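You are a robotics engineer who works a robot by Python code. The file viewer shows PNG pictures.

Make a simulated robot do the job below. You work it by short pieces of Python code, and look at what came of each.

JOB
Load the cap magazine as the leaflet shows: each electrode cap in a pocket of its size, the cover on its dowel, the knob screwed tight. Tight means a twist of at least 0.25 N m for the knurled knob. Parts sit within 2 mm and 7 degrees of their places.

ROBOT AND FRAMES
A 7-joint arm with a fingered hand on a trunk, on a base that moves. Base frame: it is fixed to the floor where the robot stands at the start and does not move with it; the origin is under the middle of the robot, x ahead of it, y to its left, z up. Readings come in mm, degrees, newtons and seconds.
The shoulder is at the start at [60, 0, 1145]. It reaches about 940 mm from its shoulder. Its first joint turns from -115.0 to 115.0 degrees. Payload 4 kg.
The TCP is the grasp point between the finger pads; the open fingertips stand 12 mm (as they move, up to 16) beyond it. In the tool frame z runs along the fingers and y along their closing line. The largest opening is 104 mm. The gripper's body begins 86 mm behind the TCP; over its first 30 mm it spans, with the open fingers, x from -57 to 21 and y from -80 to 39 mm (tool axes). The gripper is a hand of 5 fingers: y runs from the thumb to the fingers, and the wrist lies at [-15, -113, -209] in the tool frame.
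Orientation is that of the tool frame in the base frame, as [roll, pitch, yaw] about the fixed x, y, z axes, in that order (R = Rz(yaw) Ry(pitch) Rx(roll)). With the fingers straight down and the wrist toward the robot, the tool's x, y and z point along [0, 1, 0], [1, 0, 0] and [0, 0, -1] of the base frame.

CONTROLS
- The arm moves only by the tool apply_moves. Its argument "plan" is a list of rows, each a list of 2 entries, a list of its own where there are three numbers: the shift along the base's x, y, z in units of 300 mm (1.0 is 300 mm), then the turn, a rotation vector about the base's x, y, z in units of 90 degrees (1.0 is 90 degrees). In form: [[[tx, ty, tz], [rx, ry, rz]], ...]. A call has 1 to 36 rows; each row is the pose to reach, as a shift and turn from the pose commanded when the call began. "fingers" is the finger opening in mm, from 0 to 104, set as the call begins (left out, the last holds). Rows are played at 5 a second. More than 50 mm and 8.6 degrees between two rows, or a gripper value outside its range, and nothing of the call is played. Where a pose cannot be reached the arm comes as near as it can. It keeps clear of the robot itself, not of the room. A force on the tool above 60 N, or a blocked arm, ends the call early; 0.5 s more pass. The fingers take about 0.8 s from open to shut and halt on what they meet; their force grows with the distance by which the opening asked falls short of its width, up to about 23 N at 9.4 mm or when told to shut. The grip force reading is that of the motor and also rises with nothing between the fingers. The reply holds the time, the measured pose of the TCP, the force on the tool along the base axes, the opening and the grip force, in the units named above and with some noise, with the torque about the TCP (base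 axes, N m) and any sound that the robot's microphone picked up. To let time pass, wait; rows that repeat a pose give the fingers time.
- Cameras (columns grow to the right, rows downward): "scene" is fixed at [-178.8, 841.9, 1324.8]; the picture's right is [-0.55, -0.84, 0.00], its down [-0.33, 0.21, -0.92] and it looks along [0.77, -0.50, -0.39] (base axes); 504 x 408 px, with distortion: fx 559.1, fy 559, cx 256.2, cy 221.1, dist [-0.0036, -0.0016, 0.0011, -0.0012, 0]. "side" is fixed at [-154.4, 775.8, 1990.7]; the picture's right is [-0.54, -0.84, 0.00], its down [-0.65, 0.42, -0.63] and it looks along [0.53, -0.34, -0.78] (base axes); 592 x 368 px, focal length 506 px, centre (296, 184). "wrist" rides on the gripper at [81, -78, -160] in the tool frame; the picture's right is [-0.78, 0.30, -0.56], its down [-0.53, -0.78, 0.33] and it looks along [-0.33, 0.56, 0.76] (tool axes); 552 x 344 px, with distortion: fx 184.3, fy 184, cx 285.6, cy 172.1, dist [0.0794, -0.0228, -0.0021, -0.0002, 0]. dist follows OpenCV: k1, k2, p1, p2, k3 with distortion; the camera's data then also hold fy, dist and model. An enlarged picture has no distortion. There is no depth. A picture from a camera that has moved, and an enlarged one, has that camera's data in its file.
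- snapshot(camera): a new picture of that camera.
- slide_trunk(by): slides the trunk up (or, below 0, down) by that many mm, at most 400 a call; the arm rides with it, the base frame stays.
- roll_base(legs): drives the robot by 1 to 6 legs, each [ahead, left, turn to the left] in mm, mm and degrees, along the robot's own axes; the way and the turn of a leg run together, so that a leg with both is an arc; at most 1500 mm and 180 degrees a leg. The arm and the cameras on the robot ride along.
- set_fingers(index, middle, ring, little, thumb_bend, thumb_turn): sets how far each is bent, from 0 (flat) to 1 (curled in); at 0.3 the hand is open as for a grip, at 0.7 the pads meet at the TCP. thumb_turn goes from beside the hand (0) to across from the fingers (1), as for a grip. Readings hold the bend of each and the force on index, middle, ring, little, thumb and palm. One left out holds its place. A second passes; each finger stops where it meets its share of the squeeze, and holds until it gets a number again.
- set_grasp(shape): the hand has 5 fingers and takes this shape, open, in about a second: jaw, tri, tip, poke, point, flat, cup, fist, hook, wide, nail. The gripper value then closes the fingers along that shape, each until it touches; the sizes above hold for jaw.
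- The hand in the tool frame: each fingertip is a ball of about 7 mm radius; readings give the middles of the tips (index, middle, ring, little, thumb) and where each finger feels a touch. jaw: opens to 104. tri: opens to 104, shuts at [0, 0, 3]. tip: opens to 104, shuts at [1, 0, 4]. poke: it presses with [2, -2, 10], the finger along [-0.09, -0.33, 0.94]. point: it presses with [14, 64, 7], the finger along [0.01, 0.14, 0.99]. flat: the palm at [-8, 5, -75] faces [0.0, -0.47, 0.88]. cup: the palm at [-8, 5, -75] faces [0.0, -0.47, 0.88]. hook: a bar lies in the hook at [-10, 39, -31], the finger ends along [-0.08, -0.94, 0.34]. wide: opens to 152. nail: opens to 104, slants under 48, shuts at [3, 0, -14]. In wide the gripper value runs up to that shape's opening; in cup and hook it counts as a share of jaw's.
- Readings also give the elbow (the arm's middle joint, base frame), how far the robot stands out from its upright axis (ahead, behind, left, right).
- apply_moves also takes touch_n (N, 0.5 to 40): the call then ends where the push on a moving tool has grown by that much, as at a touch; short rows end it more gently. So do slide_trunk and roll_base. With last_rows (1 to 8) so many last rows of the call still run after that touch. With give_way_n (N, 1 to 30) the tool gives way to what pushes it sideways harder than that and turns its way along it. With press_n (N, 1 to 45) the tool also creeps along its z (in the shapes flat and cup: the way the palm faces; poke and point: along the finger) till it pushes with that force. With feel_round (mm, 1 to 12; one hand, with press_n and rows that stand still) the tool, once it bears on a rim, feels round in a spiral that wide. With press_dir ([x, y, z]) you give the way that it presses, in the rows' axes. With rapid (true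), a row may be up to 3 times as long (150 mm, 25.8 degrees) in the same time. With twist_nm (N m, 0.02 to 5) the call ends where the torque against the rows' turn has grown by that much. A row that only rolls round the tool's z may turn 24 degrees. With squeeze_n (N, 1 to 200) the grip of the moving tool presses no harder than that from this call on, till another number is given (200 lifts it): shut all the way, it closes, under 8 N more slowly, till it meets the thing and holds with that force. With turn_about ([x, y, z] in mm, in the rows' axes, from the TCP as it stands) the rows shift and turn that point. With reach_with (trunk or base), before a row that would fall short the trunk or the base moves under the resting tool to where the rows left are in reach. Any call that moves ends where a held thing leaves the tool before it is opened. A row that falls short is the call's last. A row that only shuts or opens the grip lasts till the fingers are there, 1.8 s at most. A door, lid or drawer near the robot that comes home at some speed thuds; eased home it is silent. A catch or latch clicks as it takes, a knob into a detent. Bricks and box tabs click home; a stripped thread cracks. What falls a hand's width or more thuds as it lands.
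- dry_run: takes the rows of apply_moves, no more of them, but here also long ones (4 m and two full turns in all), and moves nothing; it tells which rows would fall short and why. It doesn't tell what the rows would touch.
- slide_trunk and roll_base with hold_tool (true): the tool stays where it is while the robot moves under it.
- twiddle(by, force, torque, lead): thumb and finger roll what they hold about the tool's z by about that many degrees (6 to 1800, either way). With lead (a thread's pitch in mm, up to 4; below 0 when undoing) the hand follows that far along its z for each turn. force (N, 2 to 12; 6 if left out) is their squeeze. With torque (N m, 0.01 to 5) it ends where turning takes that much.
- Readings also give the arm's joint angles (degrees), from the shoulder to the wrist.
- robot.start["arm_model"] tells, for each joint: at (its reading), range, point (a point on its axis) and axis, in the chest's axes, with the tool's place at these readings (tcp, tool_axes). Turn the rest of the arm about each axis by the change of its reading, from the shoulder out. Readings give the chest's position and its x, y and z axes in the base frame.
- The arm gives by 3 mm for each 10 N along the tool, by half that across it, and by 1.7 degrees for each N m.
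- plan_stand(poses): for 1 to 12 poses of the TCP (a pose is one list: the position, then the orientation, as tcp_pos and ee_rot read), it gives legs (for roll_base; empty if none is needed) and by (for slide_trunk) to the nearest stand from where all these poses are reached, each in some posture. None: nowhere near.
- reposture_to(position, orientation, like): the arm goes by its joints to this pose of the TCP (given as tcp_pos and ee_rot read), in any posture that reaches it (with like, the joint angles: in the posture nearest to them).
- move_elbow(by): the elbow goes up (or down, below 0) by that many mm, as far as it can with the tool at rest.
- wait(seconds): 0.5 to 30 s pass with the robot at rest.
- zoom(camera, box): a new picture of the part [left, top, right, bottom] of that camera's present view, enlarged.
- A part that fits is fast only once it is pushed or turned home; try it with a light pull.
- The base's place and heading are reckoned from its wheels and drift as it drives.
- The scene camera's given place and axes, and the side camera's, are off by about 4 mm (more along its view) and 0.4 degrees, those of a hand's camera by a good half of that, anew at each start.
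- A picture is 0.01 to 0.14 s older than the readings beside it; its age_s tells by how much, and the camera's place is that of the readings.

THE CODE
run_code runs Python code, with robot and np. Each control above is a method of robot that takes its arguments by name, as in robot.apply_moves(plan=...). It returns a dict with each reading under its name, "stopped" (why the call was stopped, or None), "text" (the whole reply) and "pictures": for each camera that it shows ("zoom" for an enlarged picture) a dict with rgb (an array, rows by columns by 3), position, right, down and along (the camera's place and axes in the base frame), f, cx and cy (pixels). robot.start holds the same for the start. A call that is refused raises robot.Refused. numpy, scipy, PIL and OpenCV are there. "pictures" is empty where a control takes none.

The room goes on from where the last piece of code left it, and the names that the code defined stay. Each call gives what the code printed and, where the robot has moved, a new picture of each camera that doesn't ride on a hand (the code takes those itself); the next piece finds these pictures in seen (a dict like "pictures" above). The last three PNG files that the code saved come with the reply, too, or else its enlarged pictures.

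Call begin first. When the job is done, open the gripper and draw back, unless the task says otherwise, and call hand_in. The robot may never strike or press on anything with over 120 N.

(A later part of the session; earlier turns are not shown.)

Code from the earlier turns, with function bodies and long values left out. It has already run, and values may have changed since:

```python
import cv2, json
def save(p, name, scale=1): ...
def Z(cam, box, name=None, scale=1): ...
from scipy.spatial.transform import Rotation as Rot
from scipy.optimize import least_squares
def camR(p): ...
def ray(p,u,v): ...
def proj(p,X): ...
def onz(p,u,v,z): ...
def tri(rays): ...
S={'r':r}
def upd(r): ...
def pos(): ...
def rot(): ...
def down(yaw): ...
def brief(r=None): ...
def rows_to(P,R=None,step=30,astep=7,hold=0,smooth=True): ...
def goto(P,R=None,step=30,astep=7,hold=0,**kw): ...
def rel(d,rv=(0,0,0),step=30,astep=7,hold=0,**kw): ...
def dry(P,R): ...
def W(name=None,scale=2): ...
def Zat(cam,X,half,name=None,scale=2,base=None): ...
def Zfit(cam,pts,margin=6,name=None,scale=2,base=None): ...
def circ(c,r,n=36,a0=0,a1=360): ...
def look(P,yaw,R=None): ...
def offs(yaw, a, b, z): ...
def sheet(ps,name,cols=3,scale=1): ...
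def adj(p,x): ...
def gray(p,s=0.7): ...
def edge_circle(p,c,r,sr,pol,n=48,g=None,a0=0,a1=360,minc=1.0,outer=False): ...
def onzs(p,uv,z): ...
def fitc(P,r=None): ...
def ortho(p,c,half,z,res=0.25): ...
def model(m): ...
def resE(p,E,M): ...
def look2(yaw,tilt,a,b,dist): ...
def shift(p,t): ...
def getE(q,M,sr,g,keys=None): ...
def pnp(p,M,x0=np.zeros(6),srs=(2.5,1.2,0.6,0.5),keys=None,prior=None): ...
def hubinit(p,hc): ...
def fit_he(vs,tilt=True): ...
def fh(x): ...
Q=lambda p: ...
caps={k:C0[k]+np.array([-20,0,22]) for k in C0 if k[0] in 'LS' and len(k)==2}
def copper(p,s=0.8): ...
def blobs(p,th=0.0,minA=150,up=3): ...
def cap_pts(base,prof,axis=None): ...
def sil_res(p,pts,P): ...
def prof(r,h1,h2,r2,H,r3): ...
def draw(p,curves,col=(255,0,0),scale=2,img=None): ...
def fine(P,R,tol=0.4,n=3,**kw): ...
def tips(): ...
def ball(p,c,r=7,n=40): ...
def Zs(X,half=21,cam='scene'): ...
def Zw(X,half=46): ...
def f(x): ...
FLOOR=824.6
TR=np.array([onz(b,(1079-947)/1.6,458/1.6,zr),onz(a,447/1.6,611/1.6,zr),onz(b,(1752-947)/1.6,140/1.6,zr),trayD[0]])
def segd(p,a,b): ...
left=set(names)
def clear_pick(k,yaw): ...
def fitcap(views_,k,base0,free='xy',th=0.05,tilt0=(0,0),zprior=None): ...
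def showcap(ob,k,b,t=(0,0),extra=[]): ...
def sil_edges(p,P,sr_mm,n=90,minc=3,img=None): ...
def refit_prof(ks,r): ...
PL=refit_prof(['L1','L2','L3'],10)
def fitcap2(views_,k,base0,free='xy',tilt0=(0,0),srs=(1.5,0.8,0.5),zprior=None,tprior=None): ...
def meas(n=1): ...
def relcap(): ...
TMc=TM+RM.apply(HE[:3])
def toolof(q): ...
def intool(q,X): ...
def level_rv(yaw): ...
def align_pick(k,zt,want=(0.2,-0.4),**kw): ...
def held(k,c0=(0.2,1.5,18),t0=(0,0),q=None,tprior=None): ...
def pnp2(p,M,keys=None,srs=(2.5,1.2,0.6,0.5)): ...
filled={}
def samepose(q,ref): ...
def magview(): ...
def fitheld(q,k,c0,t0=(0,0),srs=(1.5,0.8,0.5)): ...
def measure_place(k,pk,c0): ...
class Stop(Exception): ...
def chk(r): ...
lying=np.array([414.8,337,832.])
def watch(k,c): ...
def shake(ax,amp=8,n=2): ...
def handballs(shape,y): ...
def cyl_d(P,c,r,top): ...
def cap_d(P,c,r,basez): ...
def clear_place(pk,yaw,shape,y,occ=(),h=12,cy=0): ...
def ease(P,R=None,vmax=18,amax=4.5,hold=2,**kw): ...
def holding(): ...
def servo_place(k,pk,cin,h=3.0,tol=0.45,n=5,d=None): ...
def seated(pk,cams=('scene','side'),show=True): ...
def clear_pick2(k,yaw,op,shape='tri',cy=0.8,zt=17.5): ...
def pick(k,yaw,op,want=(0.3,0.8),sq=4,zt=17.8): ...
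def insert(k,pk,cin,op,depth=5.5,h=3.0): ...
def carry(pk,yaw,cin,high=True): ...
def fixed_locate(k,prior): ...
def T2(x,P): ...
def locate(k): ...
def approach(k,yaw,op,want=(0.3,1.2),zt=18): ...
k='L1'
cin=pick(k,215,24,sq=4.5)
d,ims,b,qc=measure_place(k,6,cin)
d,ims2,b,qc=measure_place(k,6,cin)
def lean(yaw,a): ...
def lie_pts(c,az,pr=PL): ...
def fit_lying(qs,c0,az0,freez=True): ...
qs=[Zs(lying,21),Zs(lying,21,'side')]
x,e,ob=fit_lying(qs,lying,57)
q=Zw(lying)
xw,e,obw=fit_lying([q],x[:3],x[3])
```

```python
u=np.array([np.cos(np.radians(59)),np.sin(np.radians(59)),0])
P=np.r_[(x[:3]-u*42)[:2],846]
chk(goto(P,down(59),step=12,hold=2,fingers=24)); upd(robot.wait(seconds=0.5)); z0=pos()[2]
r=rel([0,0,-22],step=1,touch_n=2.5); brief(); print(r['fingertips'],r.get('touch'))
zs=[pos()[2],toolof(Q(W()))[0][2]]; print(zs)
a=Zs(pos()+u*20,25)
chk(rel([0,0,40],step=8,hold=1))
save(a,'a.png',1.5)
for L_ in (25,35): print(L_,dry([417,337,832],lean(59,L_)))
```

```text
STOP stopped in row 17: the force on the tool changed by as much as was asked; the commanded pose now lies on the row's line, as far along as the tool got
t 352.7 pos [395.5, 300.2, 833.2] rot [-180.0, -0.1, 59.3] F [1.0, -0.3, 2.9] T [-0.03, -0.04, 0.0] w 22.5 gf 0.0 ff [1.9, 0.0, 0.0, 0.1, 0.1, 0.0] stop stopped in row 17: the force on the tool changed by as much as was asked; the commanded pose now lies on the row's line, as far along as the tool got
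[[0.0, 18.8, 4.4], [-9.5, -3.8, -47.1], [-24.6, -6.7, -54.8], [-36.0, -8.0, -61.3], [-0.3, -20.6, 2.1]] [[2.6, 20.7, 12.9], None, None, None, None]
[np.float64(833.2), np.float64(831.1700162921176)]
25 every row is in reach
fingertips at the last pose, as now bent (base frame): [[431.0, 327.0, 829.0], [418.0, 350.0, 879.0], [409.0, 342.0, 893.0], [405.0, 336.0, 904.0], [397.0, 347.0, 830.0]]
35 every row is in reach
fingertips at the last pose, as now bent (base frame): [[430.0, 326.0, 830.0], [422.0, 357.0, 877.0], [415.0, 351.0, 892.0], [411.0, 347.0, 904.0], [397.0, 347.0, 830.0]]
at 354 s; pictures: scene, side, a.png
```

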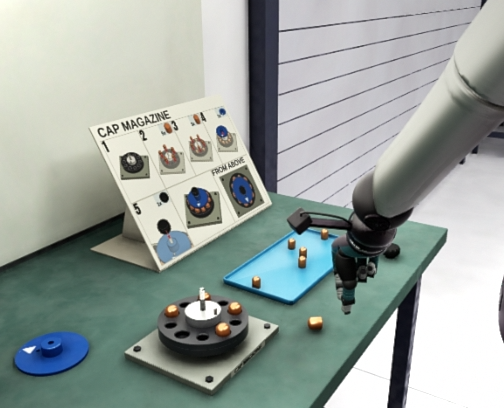

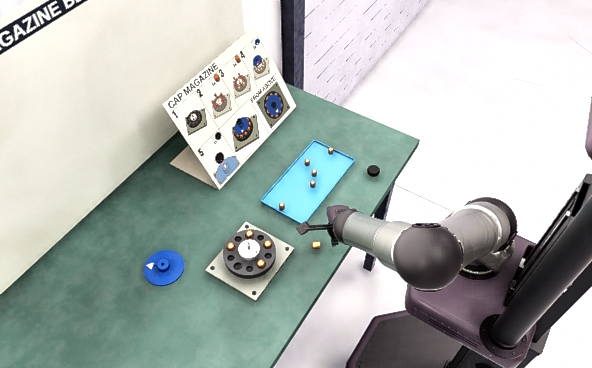

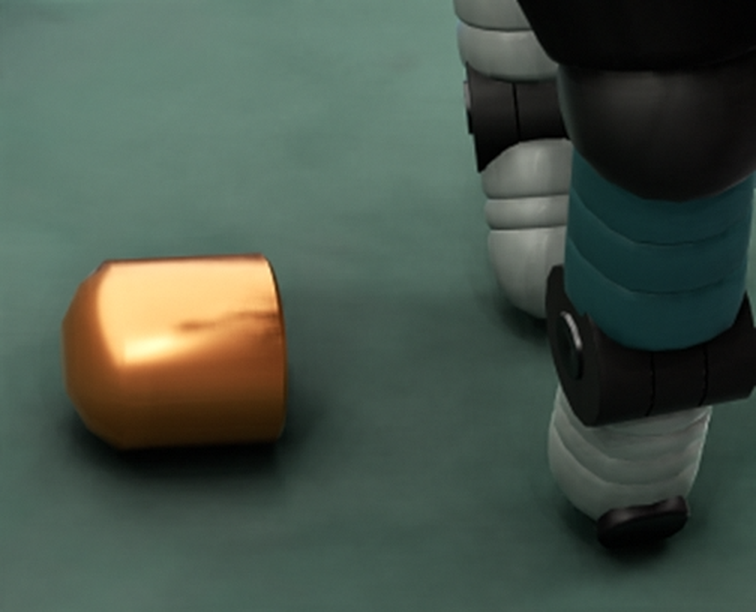

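```python
TAB=819.2
LC=np.array([416.3,336.9,TAB+10]); az=59
Rp=lean(az,30); PIN=np.array([0,0,3.6])
G=LC+u*1.5
ease(G-Rp.apply(PIN)+[0,0,60],Rp,vmax=25,amax=6,fingers=30)
chk(rel([0,0,-35],step=5,hold=2,touch_n=4)); upd(robot.wait(seconds=0.5)); brief(); print(S['r']['joint angles'],S['r']['fingertips'])
q=Zw(LC); xw,e,obw=fit_lying([q],LC,az,freez=False); print(xw,e,intool(q,xw[:3]))
sheet([draw(q,[lie_pts(xw[:3],xw[3])],scale=1),Zs([440,440,900],110),Zs([440,440,900],70,'side')],'a.png',2,1.5)
```

```text
t 358.6 pos [416.3, 340.3, 857.5] rot [179.9, 29.7, 58.8] F [1.2, 0.3, 0.2] T [-0.02, 0.0, 0.02] w 27.1 gf 0.0 ff [0.1, 0.0, 0.0, 0.0, 0.0, 0.0] stop None
[-71.5, 67.7, -54.4, 103.5, 12.3, 51.2, 65.1] [[0.3, 21.0, 4.2], [-9.5, -3.8, -47.1], [-24.6, -6.7, -54.8], [-36.0, -8.0, -61.3], [-0.3, -22.9, 2.8]]
[416.57 336.79 829.2   59.54] 0.08814239110692335 [11.12  2.7  26.58]
at 359 s; pictures: scene, side, a.png
```

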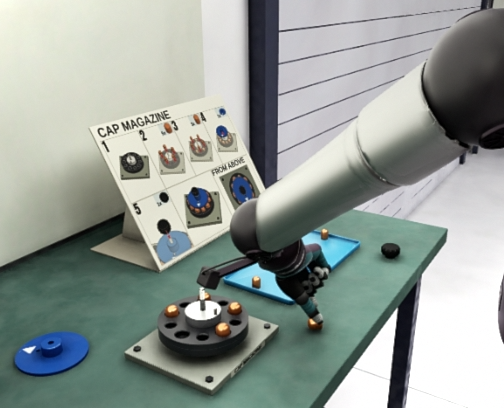

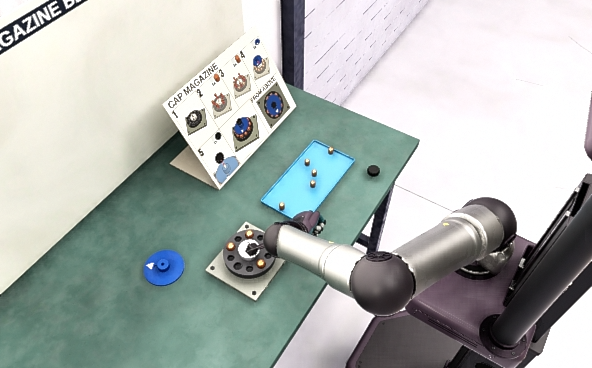

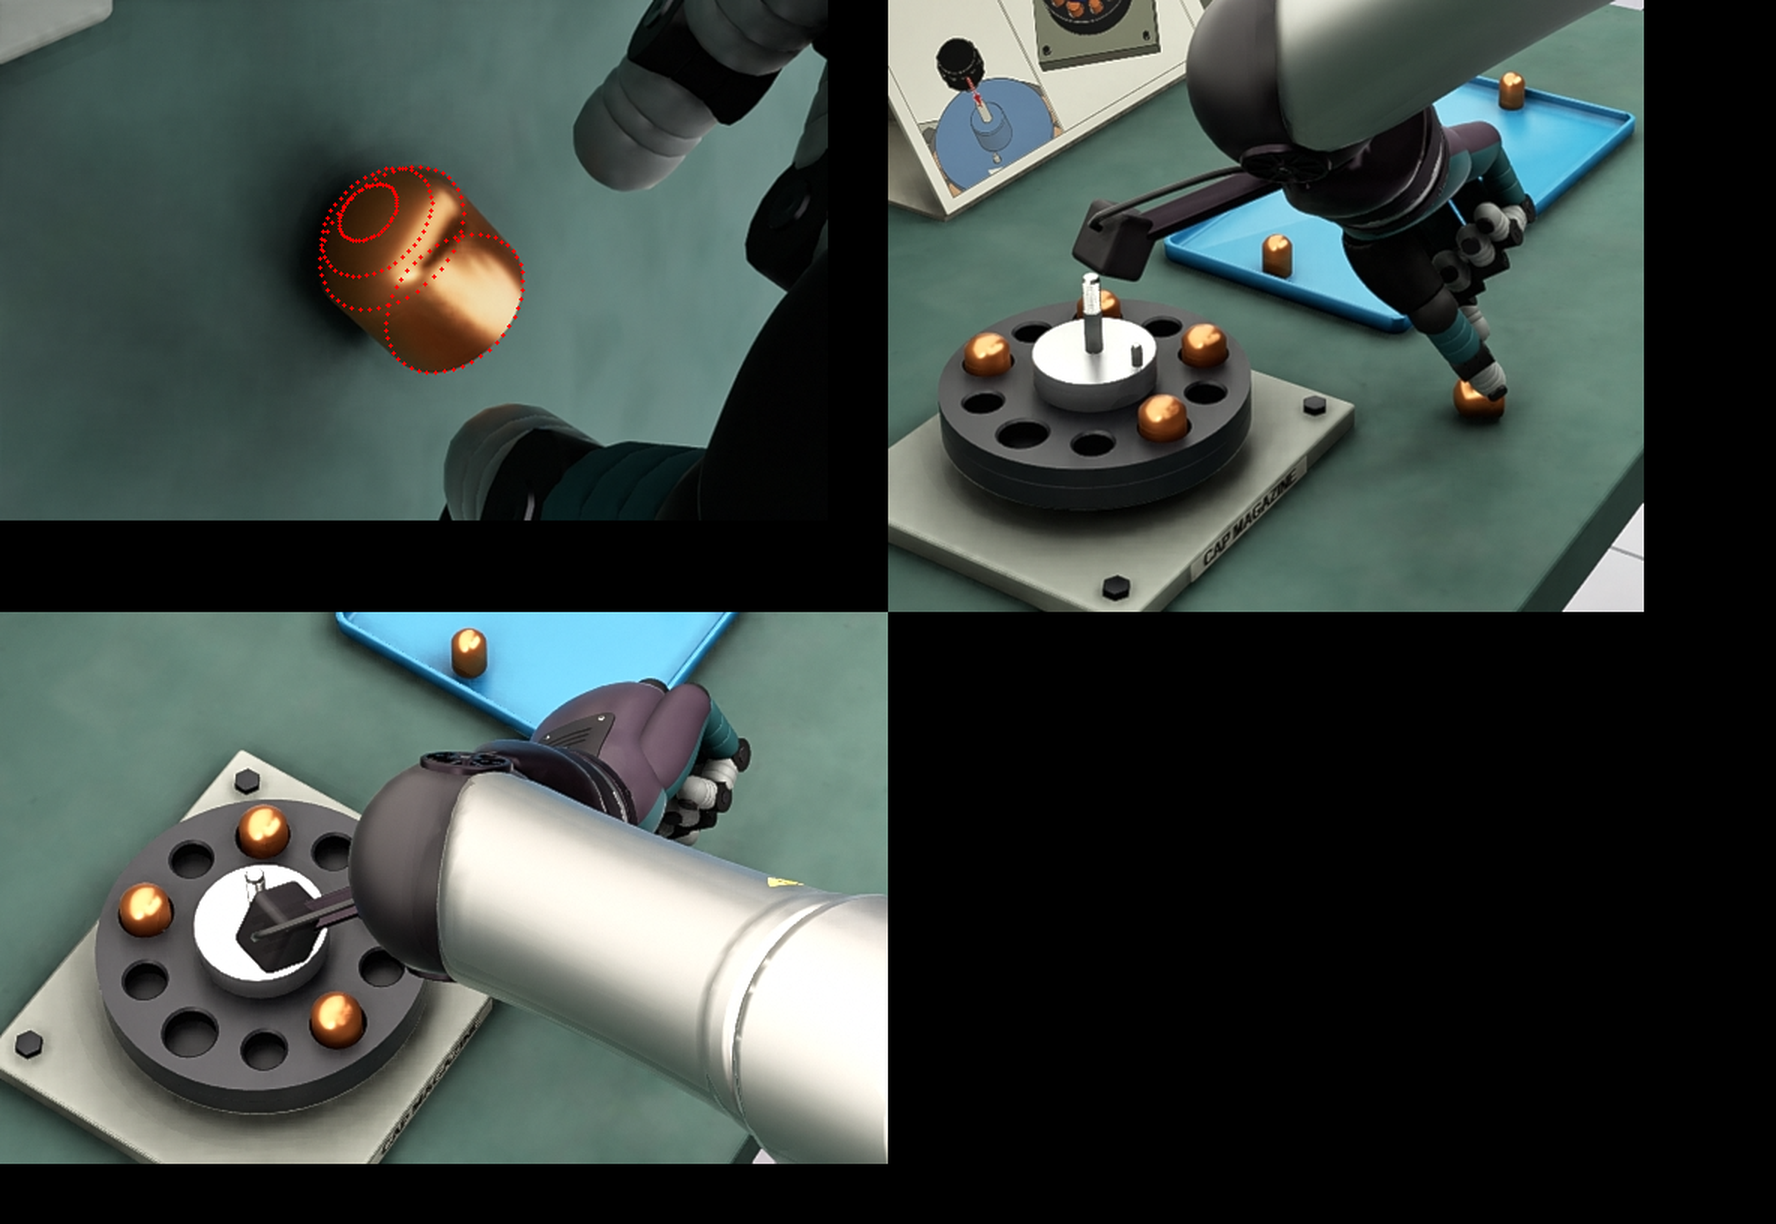

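```python
def lie_err():
    q=Zw(LC); xw,e,obw=fit_lying([q],LC,az,freez=False); P,R_=toolof(q)
    d=xw[:3]+u*1.5-(P+R_.apply(PIN+[0,-0.3,0])); print('cap',xw,round(e,3),'pinch->target',d,'along',round(d@u,2),'across',round(d@[u[1],-u[0],0],2)); assert np.linalg.norm(xw[:2]-LC[:2])<4
    return d,q,xw
d,q,xw=lie_err(); chk(rel([d[0],d[1],0],hold=1)); chk(rel([0,0,d[2]+8],step=4,hold=2,touch_n=3))
d,q,xw=lie_err(); chk(rel([d[0],d[1],0],hold=1)); r=rel([0,0,d[2]-1.5],step=1,hold=2,touch_n=2); brief()
d,q,xw=lie_err(); print(S['r'].get('touch'))
sheet([draw(q,[lie_pts(xw[:3],xw[3])],scale=1),Zs(LC,21),Zs([440,440,900],110)],'a.png',2,1.5)
```

```text
cap [416.58 336.8  829.2   59.53] 0.087 pinch->target [  2.48  -1.71 -25.47] along -0.19 across 3.01
cap [417.16 335.27 829.2   59.66] 0.053 pinch->target [-0.3  -0.   -8.62] along -0.16 across -0.25
STOP stopped in row 12: the force on the tool changed by as much as was asked; the commanded pose now lies on the row's line, as far along as the tool got
t 364.1 pos [419.8, 340.7, 833.3] rot [179.9, 29.7, 58.8] F [0.8, 0.1, -0.6] T [0.01, -0.02, 0.0] w 28.9 gf 0.1 ff [0.1, 0.0, 0.0, 0.0, 0.0, 0.0] stop stopped in row 12: the force on the tool changed by as much as was asked; the commanded pose now lies on the row's line, as far along as the tool got
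cap [417.19 337.65 829.2   61.16] 0.079 pinch->target [0.41 1.33 0.54] along 1.35 across -0.34
None
at 364 s; pictures: scene, side, a.png
```

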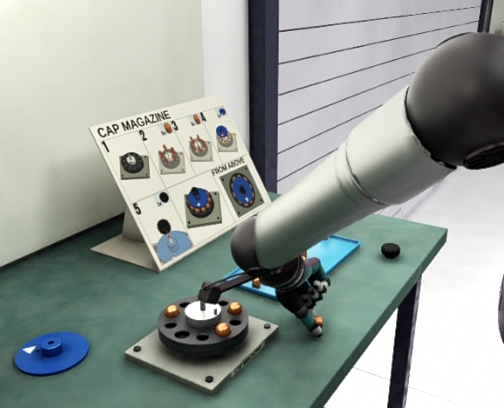

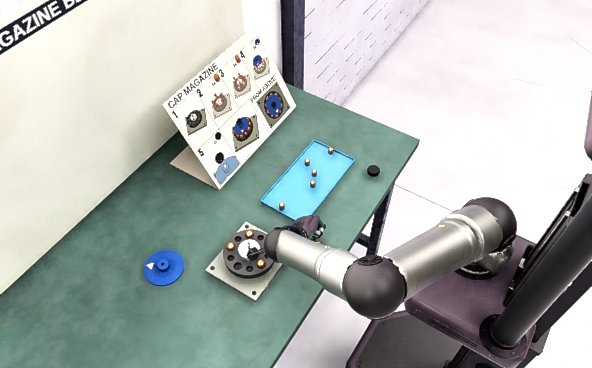

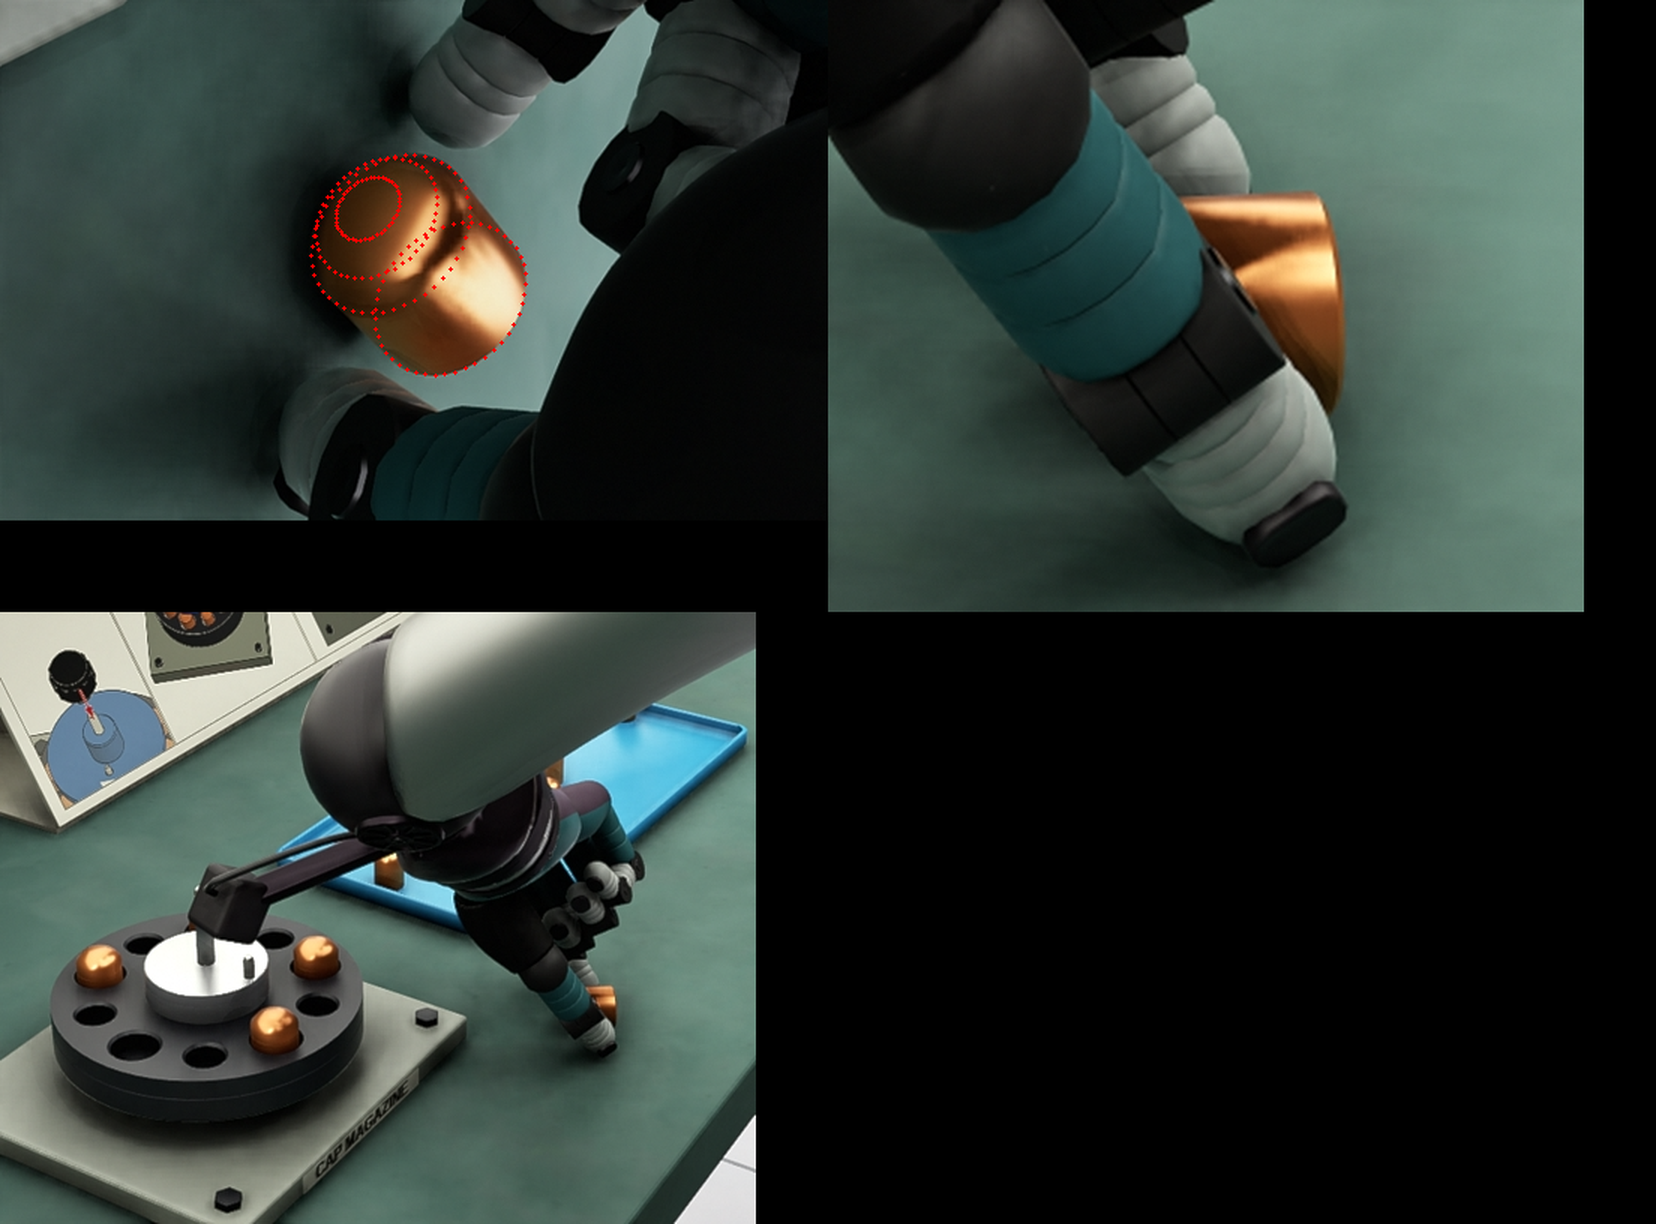

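```python
def clear_pose(Ppin,R_,shape='tip',op=30):
    B=handballs(shape,op/2+7.2)
    B=np.r_[B,[[-48,y_,-78,12] for y_ in (-25,0,25)],[[-45,y_,-110,15] for y_ in (-55,-25,0)]]
    P=np.c_[Ppin+R_.apply(B[:,:3]-PIN),B[:,3]]
    dc=min([cap_d(P,caps[o],8,FLOOR).min() for o in left]+[99])
    dr=min(np.hypot(min(segd(p[:2],TR[i,:2],TR[(i+1)%4,:2]) for i in range(4)),max(0,p[2]-830.5))-p[3]-2 for p in P)
    return round(float(dc),1),round(float(dr),1),round(float((P[:,2]-P[:,3]).min()-FLOOR),1)
print(left)
for xy,y_ in (((550,300),100),((555,300),115),((550,300),130),((560,295),140),((575,300),140),((560,290),155)):
    Pp=np.r_[xy,FLOOR+13]; R_=lean(y_,-45)
    rows=rows_to(pos()+[0,0,30],down(59),60,12)
    d_=Pp-pos(); rv=(R_*rot().inv()).as_rotvec(degrees=True); d0=np.array(rows[-1][0])*300; R0=down(59)
    for s_ in np.linspace(0.1,1,10):
        Ri=Rot.from_rotvec((R_*R0.inv()).as_rotvec()*s_)*R0
        rows.append([list((d0+(d_-d0)*s_)/300),list((Ri*rot().inv()).as_rotvec(degrees=True)/90)])
    print(xy,y_,clear_pose(Pp,R_),robot.dry_run(plan=rows)['text'].split('\n')[0][:200])
```

```text
{'S2', 'S5', 'S3', 'S1', 'S4'}
(550, 300) 100 (-2.7, 10.7, 6.1) every row is in reach
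(555, 300) 115 (2.8, 14.3, 6.1) every row is in reach
(550, 300) 130 (5.4, 11.6, 6.1) every row is in reach
(560, 295) 140 (9.0, 20.4, 6.1) every row is in reach
(575, 300) 140 (11.9, 12.2, 6.1) every row is in reach
(560, 290) 155 (17.5, 18.2, 6.1) every row is in reach
at 364 s; pictures: scene, side
```

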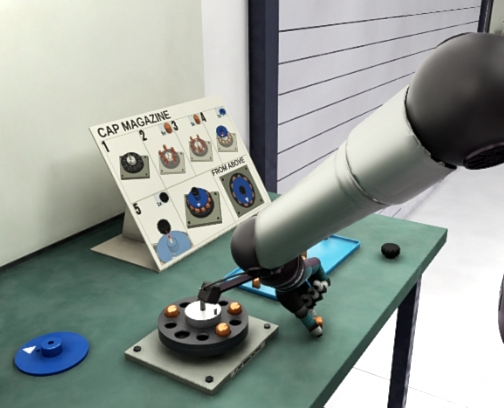

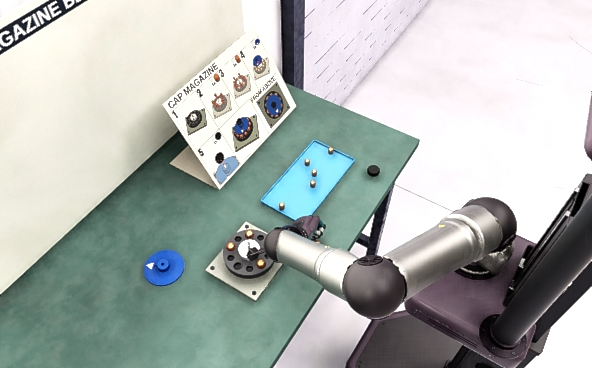

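```python
def gen_pts(c,ax,pr=PL):
    P=cap_pts(np.zeros(3),pr)-[0,0,11]; R_,_=Rot.align_vectors([ax],[[0,0,1]]); return R_.apply(P)+c
def fit_gen(ct,at,pr=PL,srs=(2,1,0.6)):
    q=Zw(pos()+rot().apply(ct)); P,R_=toolof(q); ray_=ct-TMc; ray_/=np.linalg.norm(ray_)
    e1=np.cross(at,[0,1,0]); e1/=np.linalg.norm(e1); e2=np.cross(at,e1); x=np.zeros(5)
    def un(x):
        a_=at+np.radians(x[3])*e1+np.radians(x[4])*e2; return ct+x[:3],a_/np.linalg.norm(a_)
    def pts_(x): c,a_=un(x); return gen_pts(P+R_.apply(c),R_.apply(a_),pr)
    for sr in srs:
        e=sil_edges(q,pts_(x),sr,minc=2)
        s_=least_squares(lambda y:np.r_[sil_res(q,e,pts_(y)),y[:3]@ray_*1.0,y[3:]*0.02],x,loss='cauchy',f_scale=max(0.12,sr/5)); x=s_.x
    c,a_=un(x); r=S['r']; print(r['time_s'],'c',c,'axis',a_,'world axis',R_.apply(a_),round(np.median(abs(s_.fun)),3),r['finger forces'][0],r['finger forces'][4],r.get('touch') and (r['touch'][0],r['touch'][4]))
    return c,a_,draw(q,[pts_(x)[::2]],scale=1)
ct=intool(q,xw[:3]); at=toolof(q)[1].inv().apply(u); print(ct,at)
chk(rel([0,0,0.3],hold=5,fingers=0,squeeze_n=3)); ct,at,i1=fit_gen(ct,at)
chk(rel([0,0,3],hold=1)); ct,at,i2=fit_gen(ct,at)
for i in range(3): upd(robot.wait(seconds=0.8)); ct,at,i3=fit_gen(ct,at)
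sheet([i1,i3,Zs(LC,21)],'a.png',2,1.5)
```

```text
[-0.4  -0.64  3.2 ] [ 0.87 -0.   -0.49]
366.1 c [ 0.09 -0.58  3.4 ] axis [ 0.85 -0.04 -0.52] world axis [0.48 0.88 0.03] 0.046 4.0 3.9 ([1.5, 9.2, 5.0], [-0.1, -10.5, 3.4])
366.8 c [ 0.33 -0.67  3.46] axis [ 0.86 -0.05 -0.52] world axis [0.48 0.88 0.02] 0.054 3.7 3.7 ([0.7, 8.9, 5.1], [-0.6, -10.2, 3.5])
367.6 c [ 0.34 -0.7   3.4 ] axis [ 0.86 -0.05 -0.52] world axis [0.48 0.88 0.02] 0.058 3.8 3.7 ([-0.3, 9.3, 4.5], [0.1, -10.0, 3.4])
368.4 c [ 0.38 -0.74  3.34] axis [ 0.86 -0.05 -0.52] world axis [0.48 0.88 0.02] 0.055 3.7 3.7 ([-0.3, 9.0, 5.2], [0.3, -9.5, 3.7])
369.2 c [ 0.4  -0.75  3.29] axis [ 0.86 -0.05 -0.52] world axis [0.48 0.88 0.02] 0.055 3.7 3.7 ([-0.2, 9.4, 5.0], [0.1, -10.1, 2.9])
at 369 s; pictures: scene, side, a.png
```

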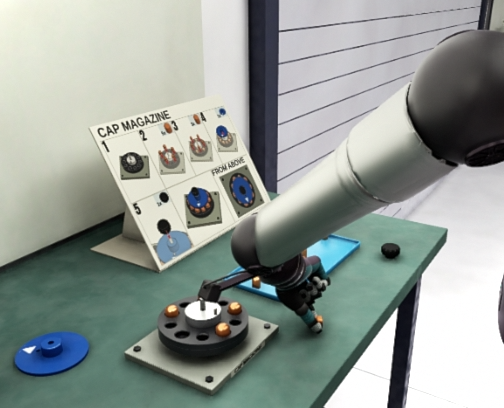

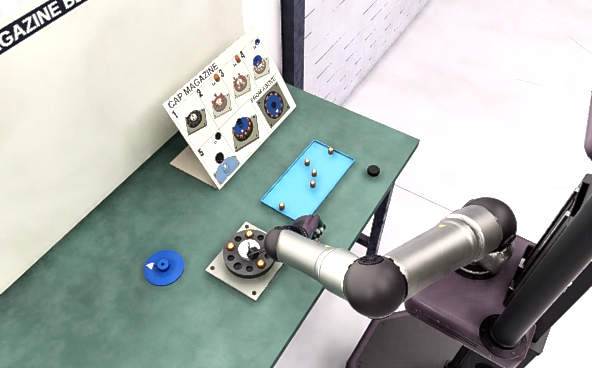

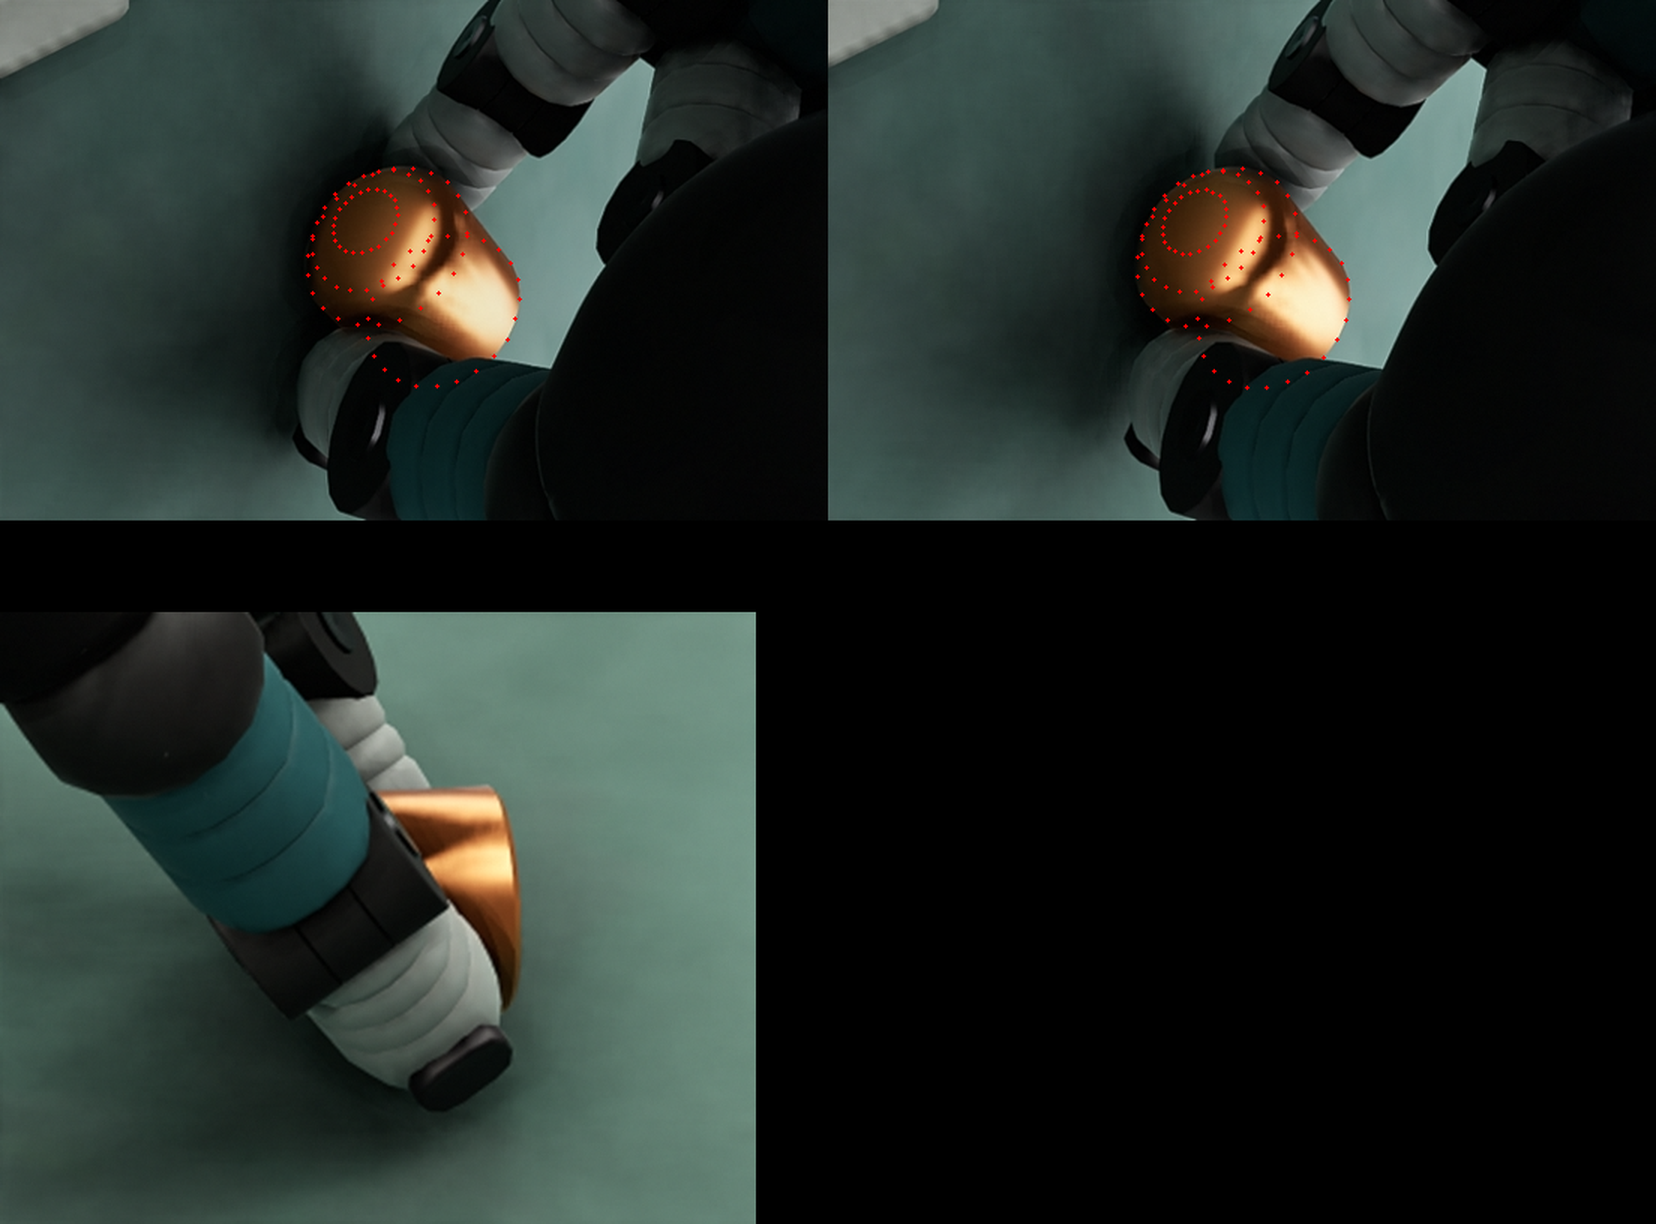

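```python
ease(np.r_[pos()[:2],856],down(65),vmax=12,amax=5,hold=0); holding()
ease([565,292,856],down(140),vmax=20,amax=5.5,hold=0); holding()
ct,at,i1=fit_gen(ct,at)
Rl=lean(145,-45)
ease(np.array([565,292,851])-Rl.apply(PIN),Rl,vmax=12,amax=5,hold=2); holding(); brief(); print(S['r']['joint angles'],S['r']['elbow'])
ct,at,i2=fit_gen(ct,at)
sheet([i1,i2,Zs(pos(),45),Zs(pos(),35,'side')],'a.png',2,1.5)
```

```text
376.3 c [ 0.43 -0.82  3.29] axis [ 0.85 -0.06 -0.53] world axis [-0.68  0.5   0.53] 0.043 3.7 3.6 ([-0.4, 8.7, 5.1], [0.0, -10.1, 4.2])
t 380.4 pos [566.5, 292.6, 852.9] rot [179.9, -45.2, 144.8] F [0.1, 0.2, -1.4] T [0.02, 0.01, 0.02] w 11.2 gf 2.9 ff [3.5, 0.0, 0.0, 0.0, 3.5, 0.0] stop None
[15.8, 65.6, -15.2, 81.6, -106.5, -76.3, 91.8] [434.0, 172.3, 1273.9]
380.4 c [ 0.19 -1.03  3.19] axis [ 0.85 -0.07 -0.53] world axis [-0.22  0.07  0.97] 0.047 3.5 3.5 ([-0.2, 8.7, 5.1], [0.2, -9.4, 2.4])
at 380 s; pictures: scene, side, a.png
```

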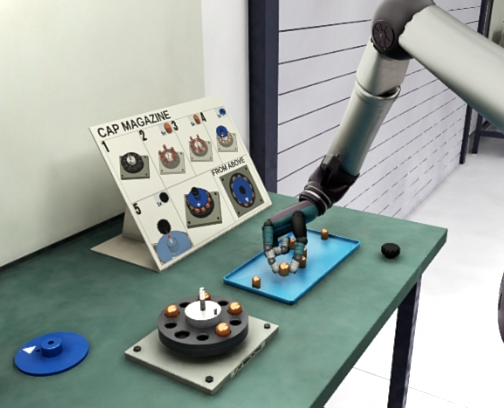

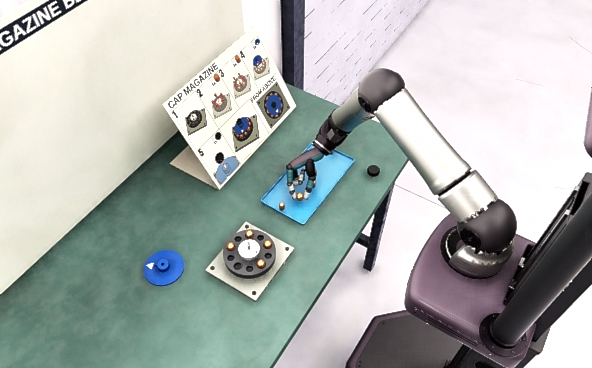

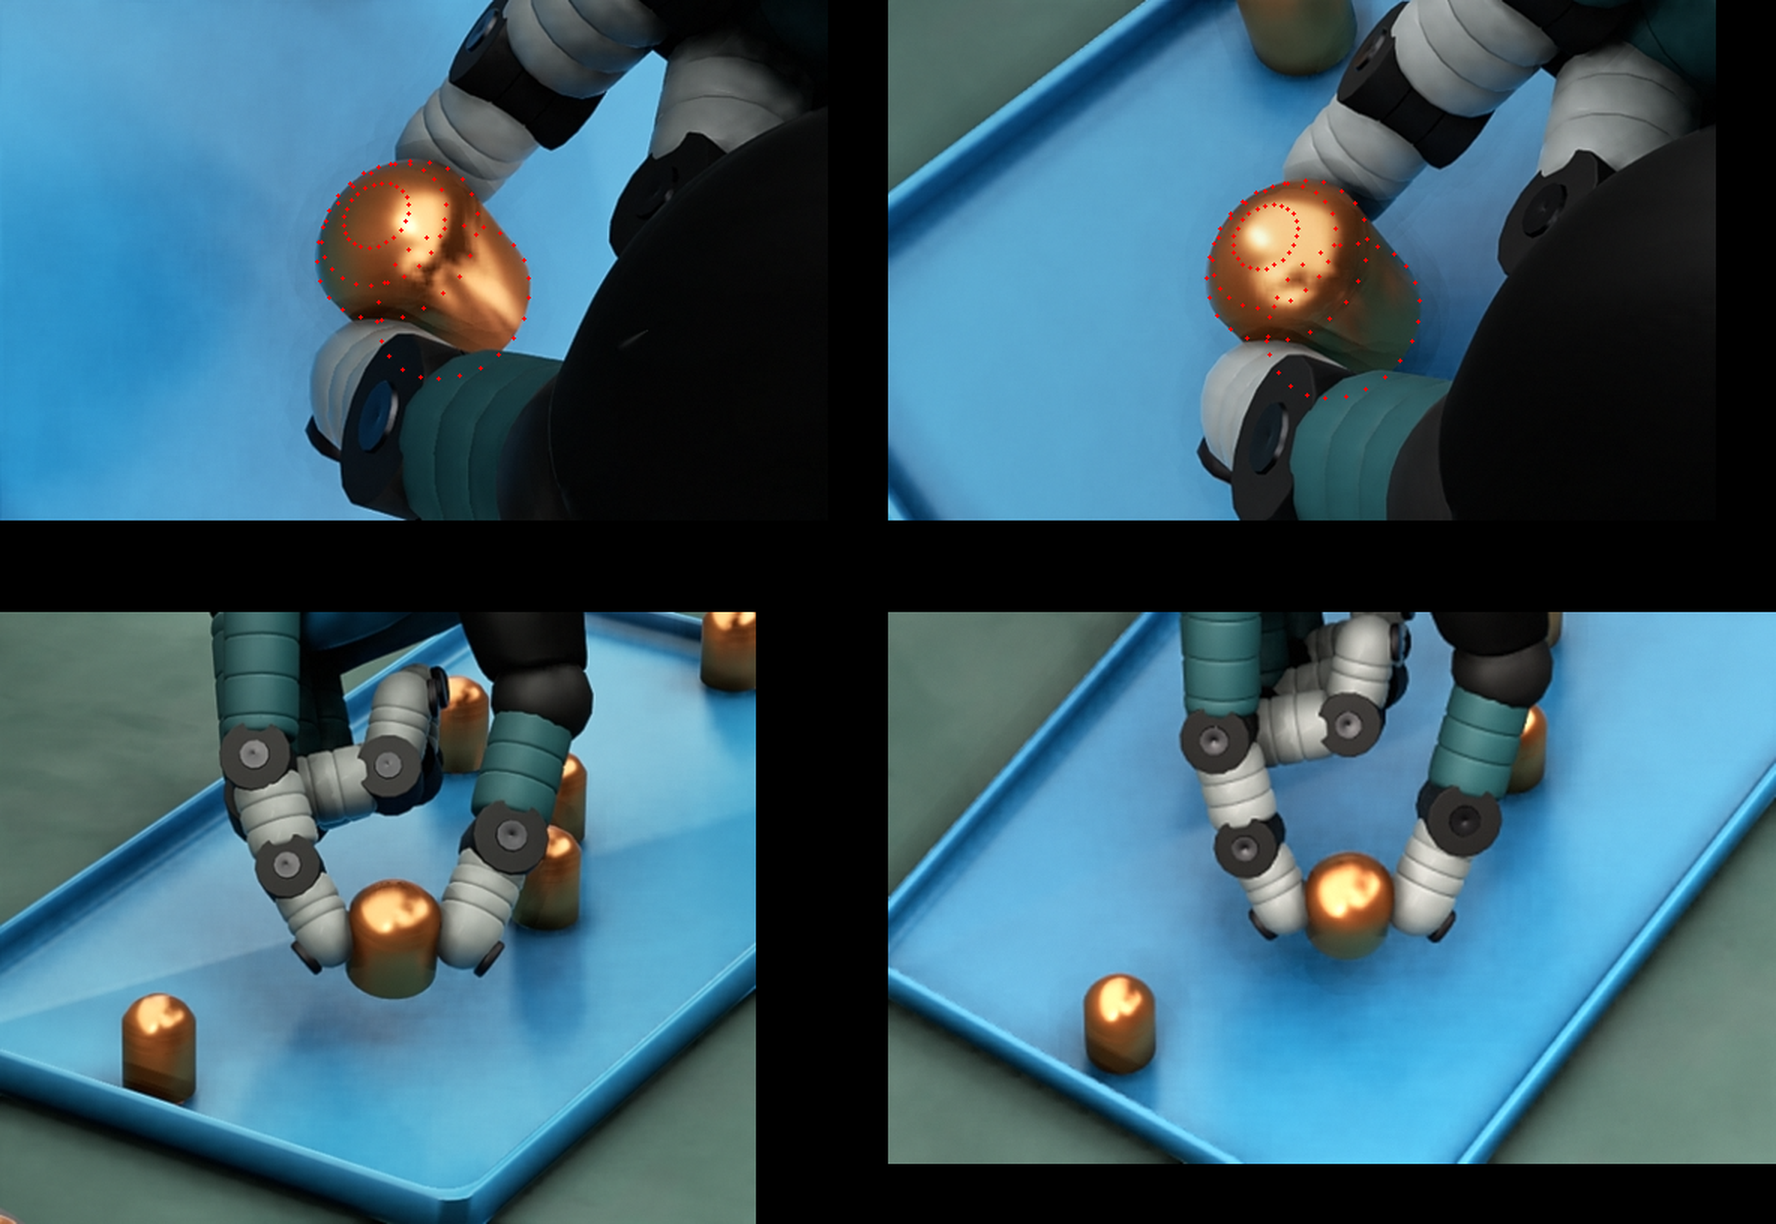

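```python
chk(rel([0,0,-8],step=2,hold=1,touch_n=3))
r=rel([0,0,-7],step=0.7,hold=1,touch_n=2); brief()
ct,at,i1=fit_gen(ct,at); a=Zs(pos(),25); print('centre z',(pos()+rot().apply(ct))[2])
sheet([i1,a],'a.png',2,1.5)
```

```text
t 384.1 pos [566.5, 291.0, 838.9] rot [179.9, -45.2, 144.8] F [0.1, 0.0, -0.8] T [0.03, -0.01, -0.02] w 11.7 gf 3.4 ff [3.9, 0.1, 0.1, 0.0, 3.8, 0.1] stop None
384.1 c [ 0.5  -0.83  3.2 ] axis [ 0.85 -0.04 -0.53] world axis [-0.2   0.09  0.97] 0.044 3.9 3.8 ([1.3, 9.4, 4.8], [0.6, -10.1, 3.1])
centre z 836.9981429236138
at 384 s; pictures: scene, side, a.png
```

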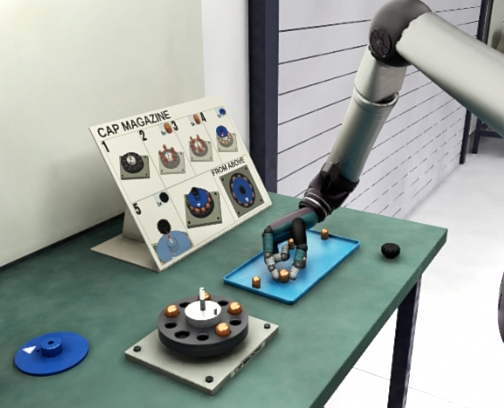

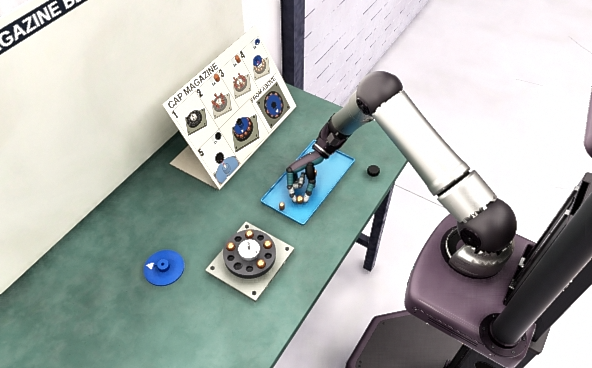

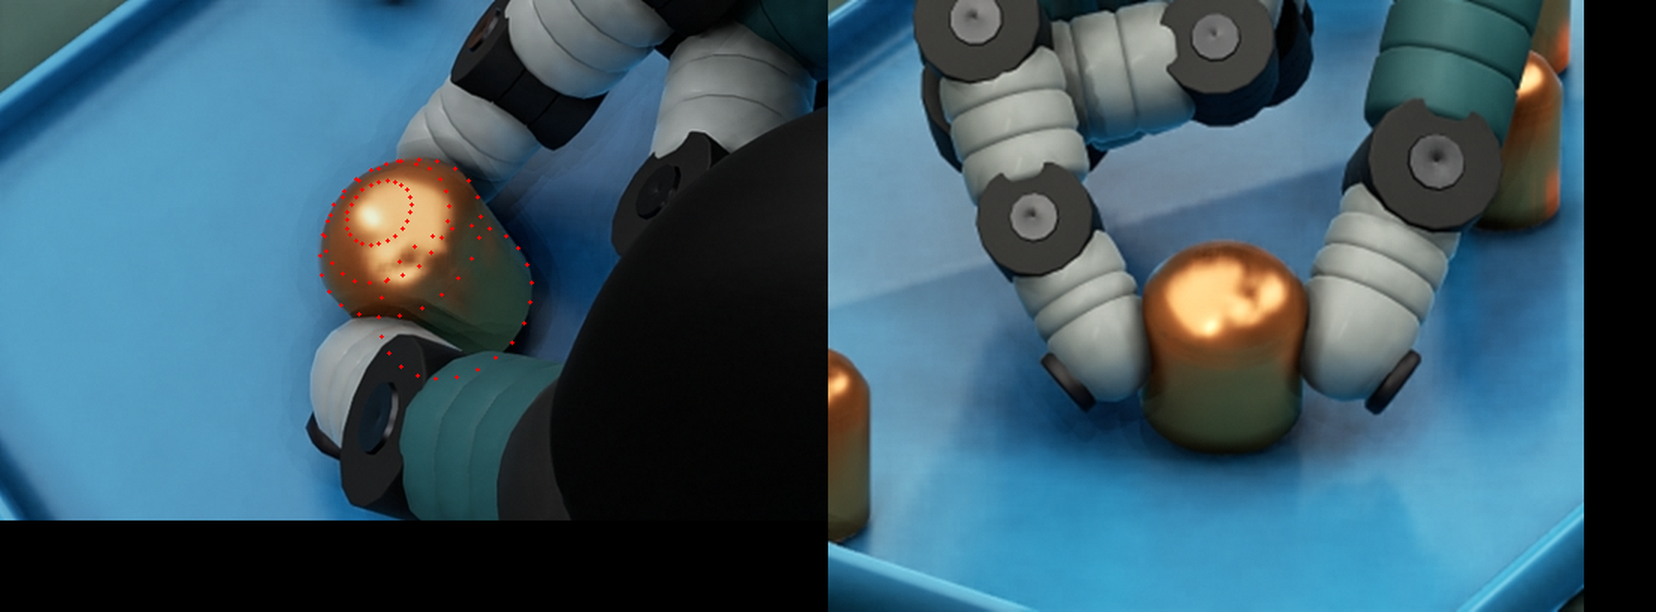

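```python
r=rel([0,0,-1.2],step=0.6,hold=2,touch_n=2); brief()
r=rel([0,0,0],hold=5,fingers=32); brief()
a=Zs(pos(),25)
chk(rel([0,0,45],step=8,hold=1))
sheet([a,Zs(np.r_[567,290,836.],25)],'a.png',2,1.5)
```

```text
t 385.1 pos [567.1, 290.5, 838.8] rot [179.9, -45.2, 144.8] F [0.7, 0.0, 0.5] T [0.01, 0.01, -0.02] w 11.7 gf 3.1 ff [4.0, 0.0, 0.0, 0.0, 3.8, 0.0] stop None
t 387.1 pos [567.1, 290.4, 838.6] rot [179.9, -45.2, 144.8] F [0.3, -0.4, 0.2] T [-0.05, -0.02, -0.05] w 31.6 gf 0.1 ff [0.0, 0.1, 0.0, 0.0, 0.0, 0.0] stop None
at 389 s; pictures: scene, side, a.png
```

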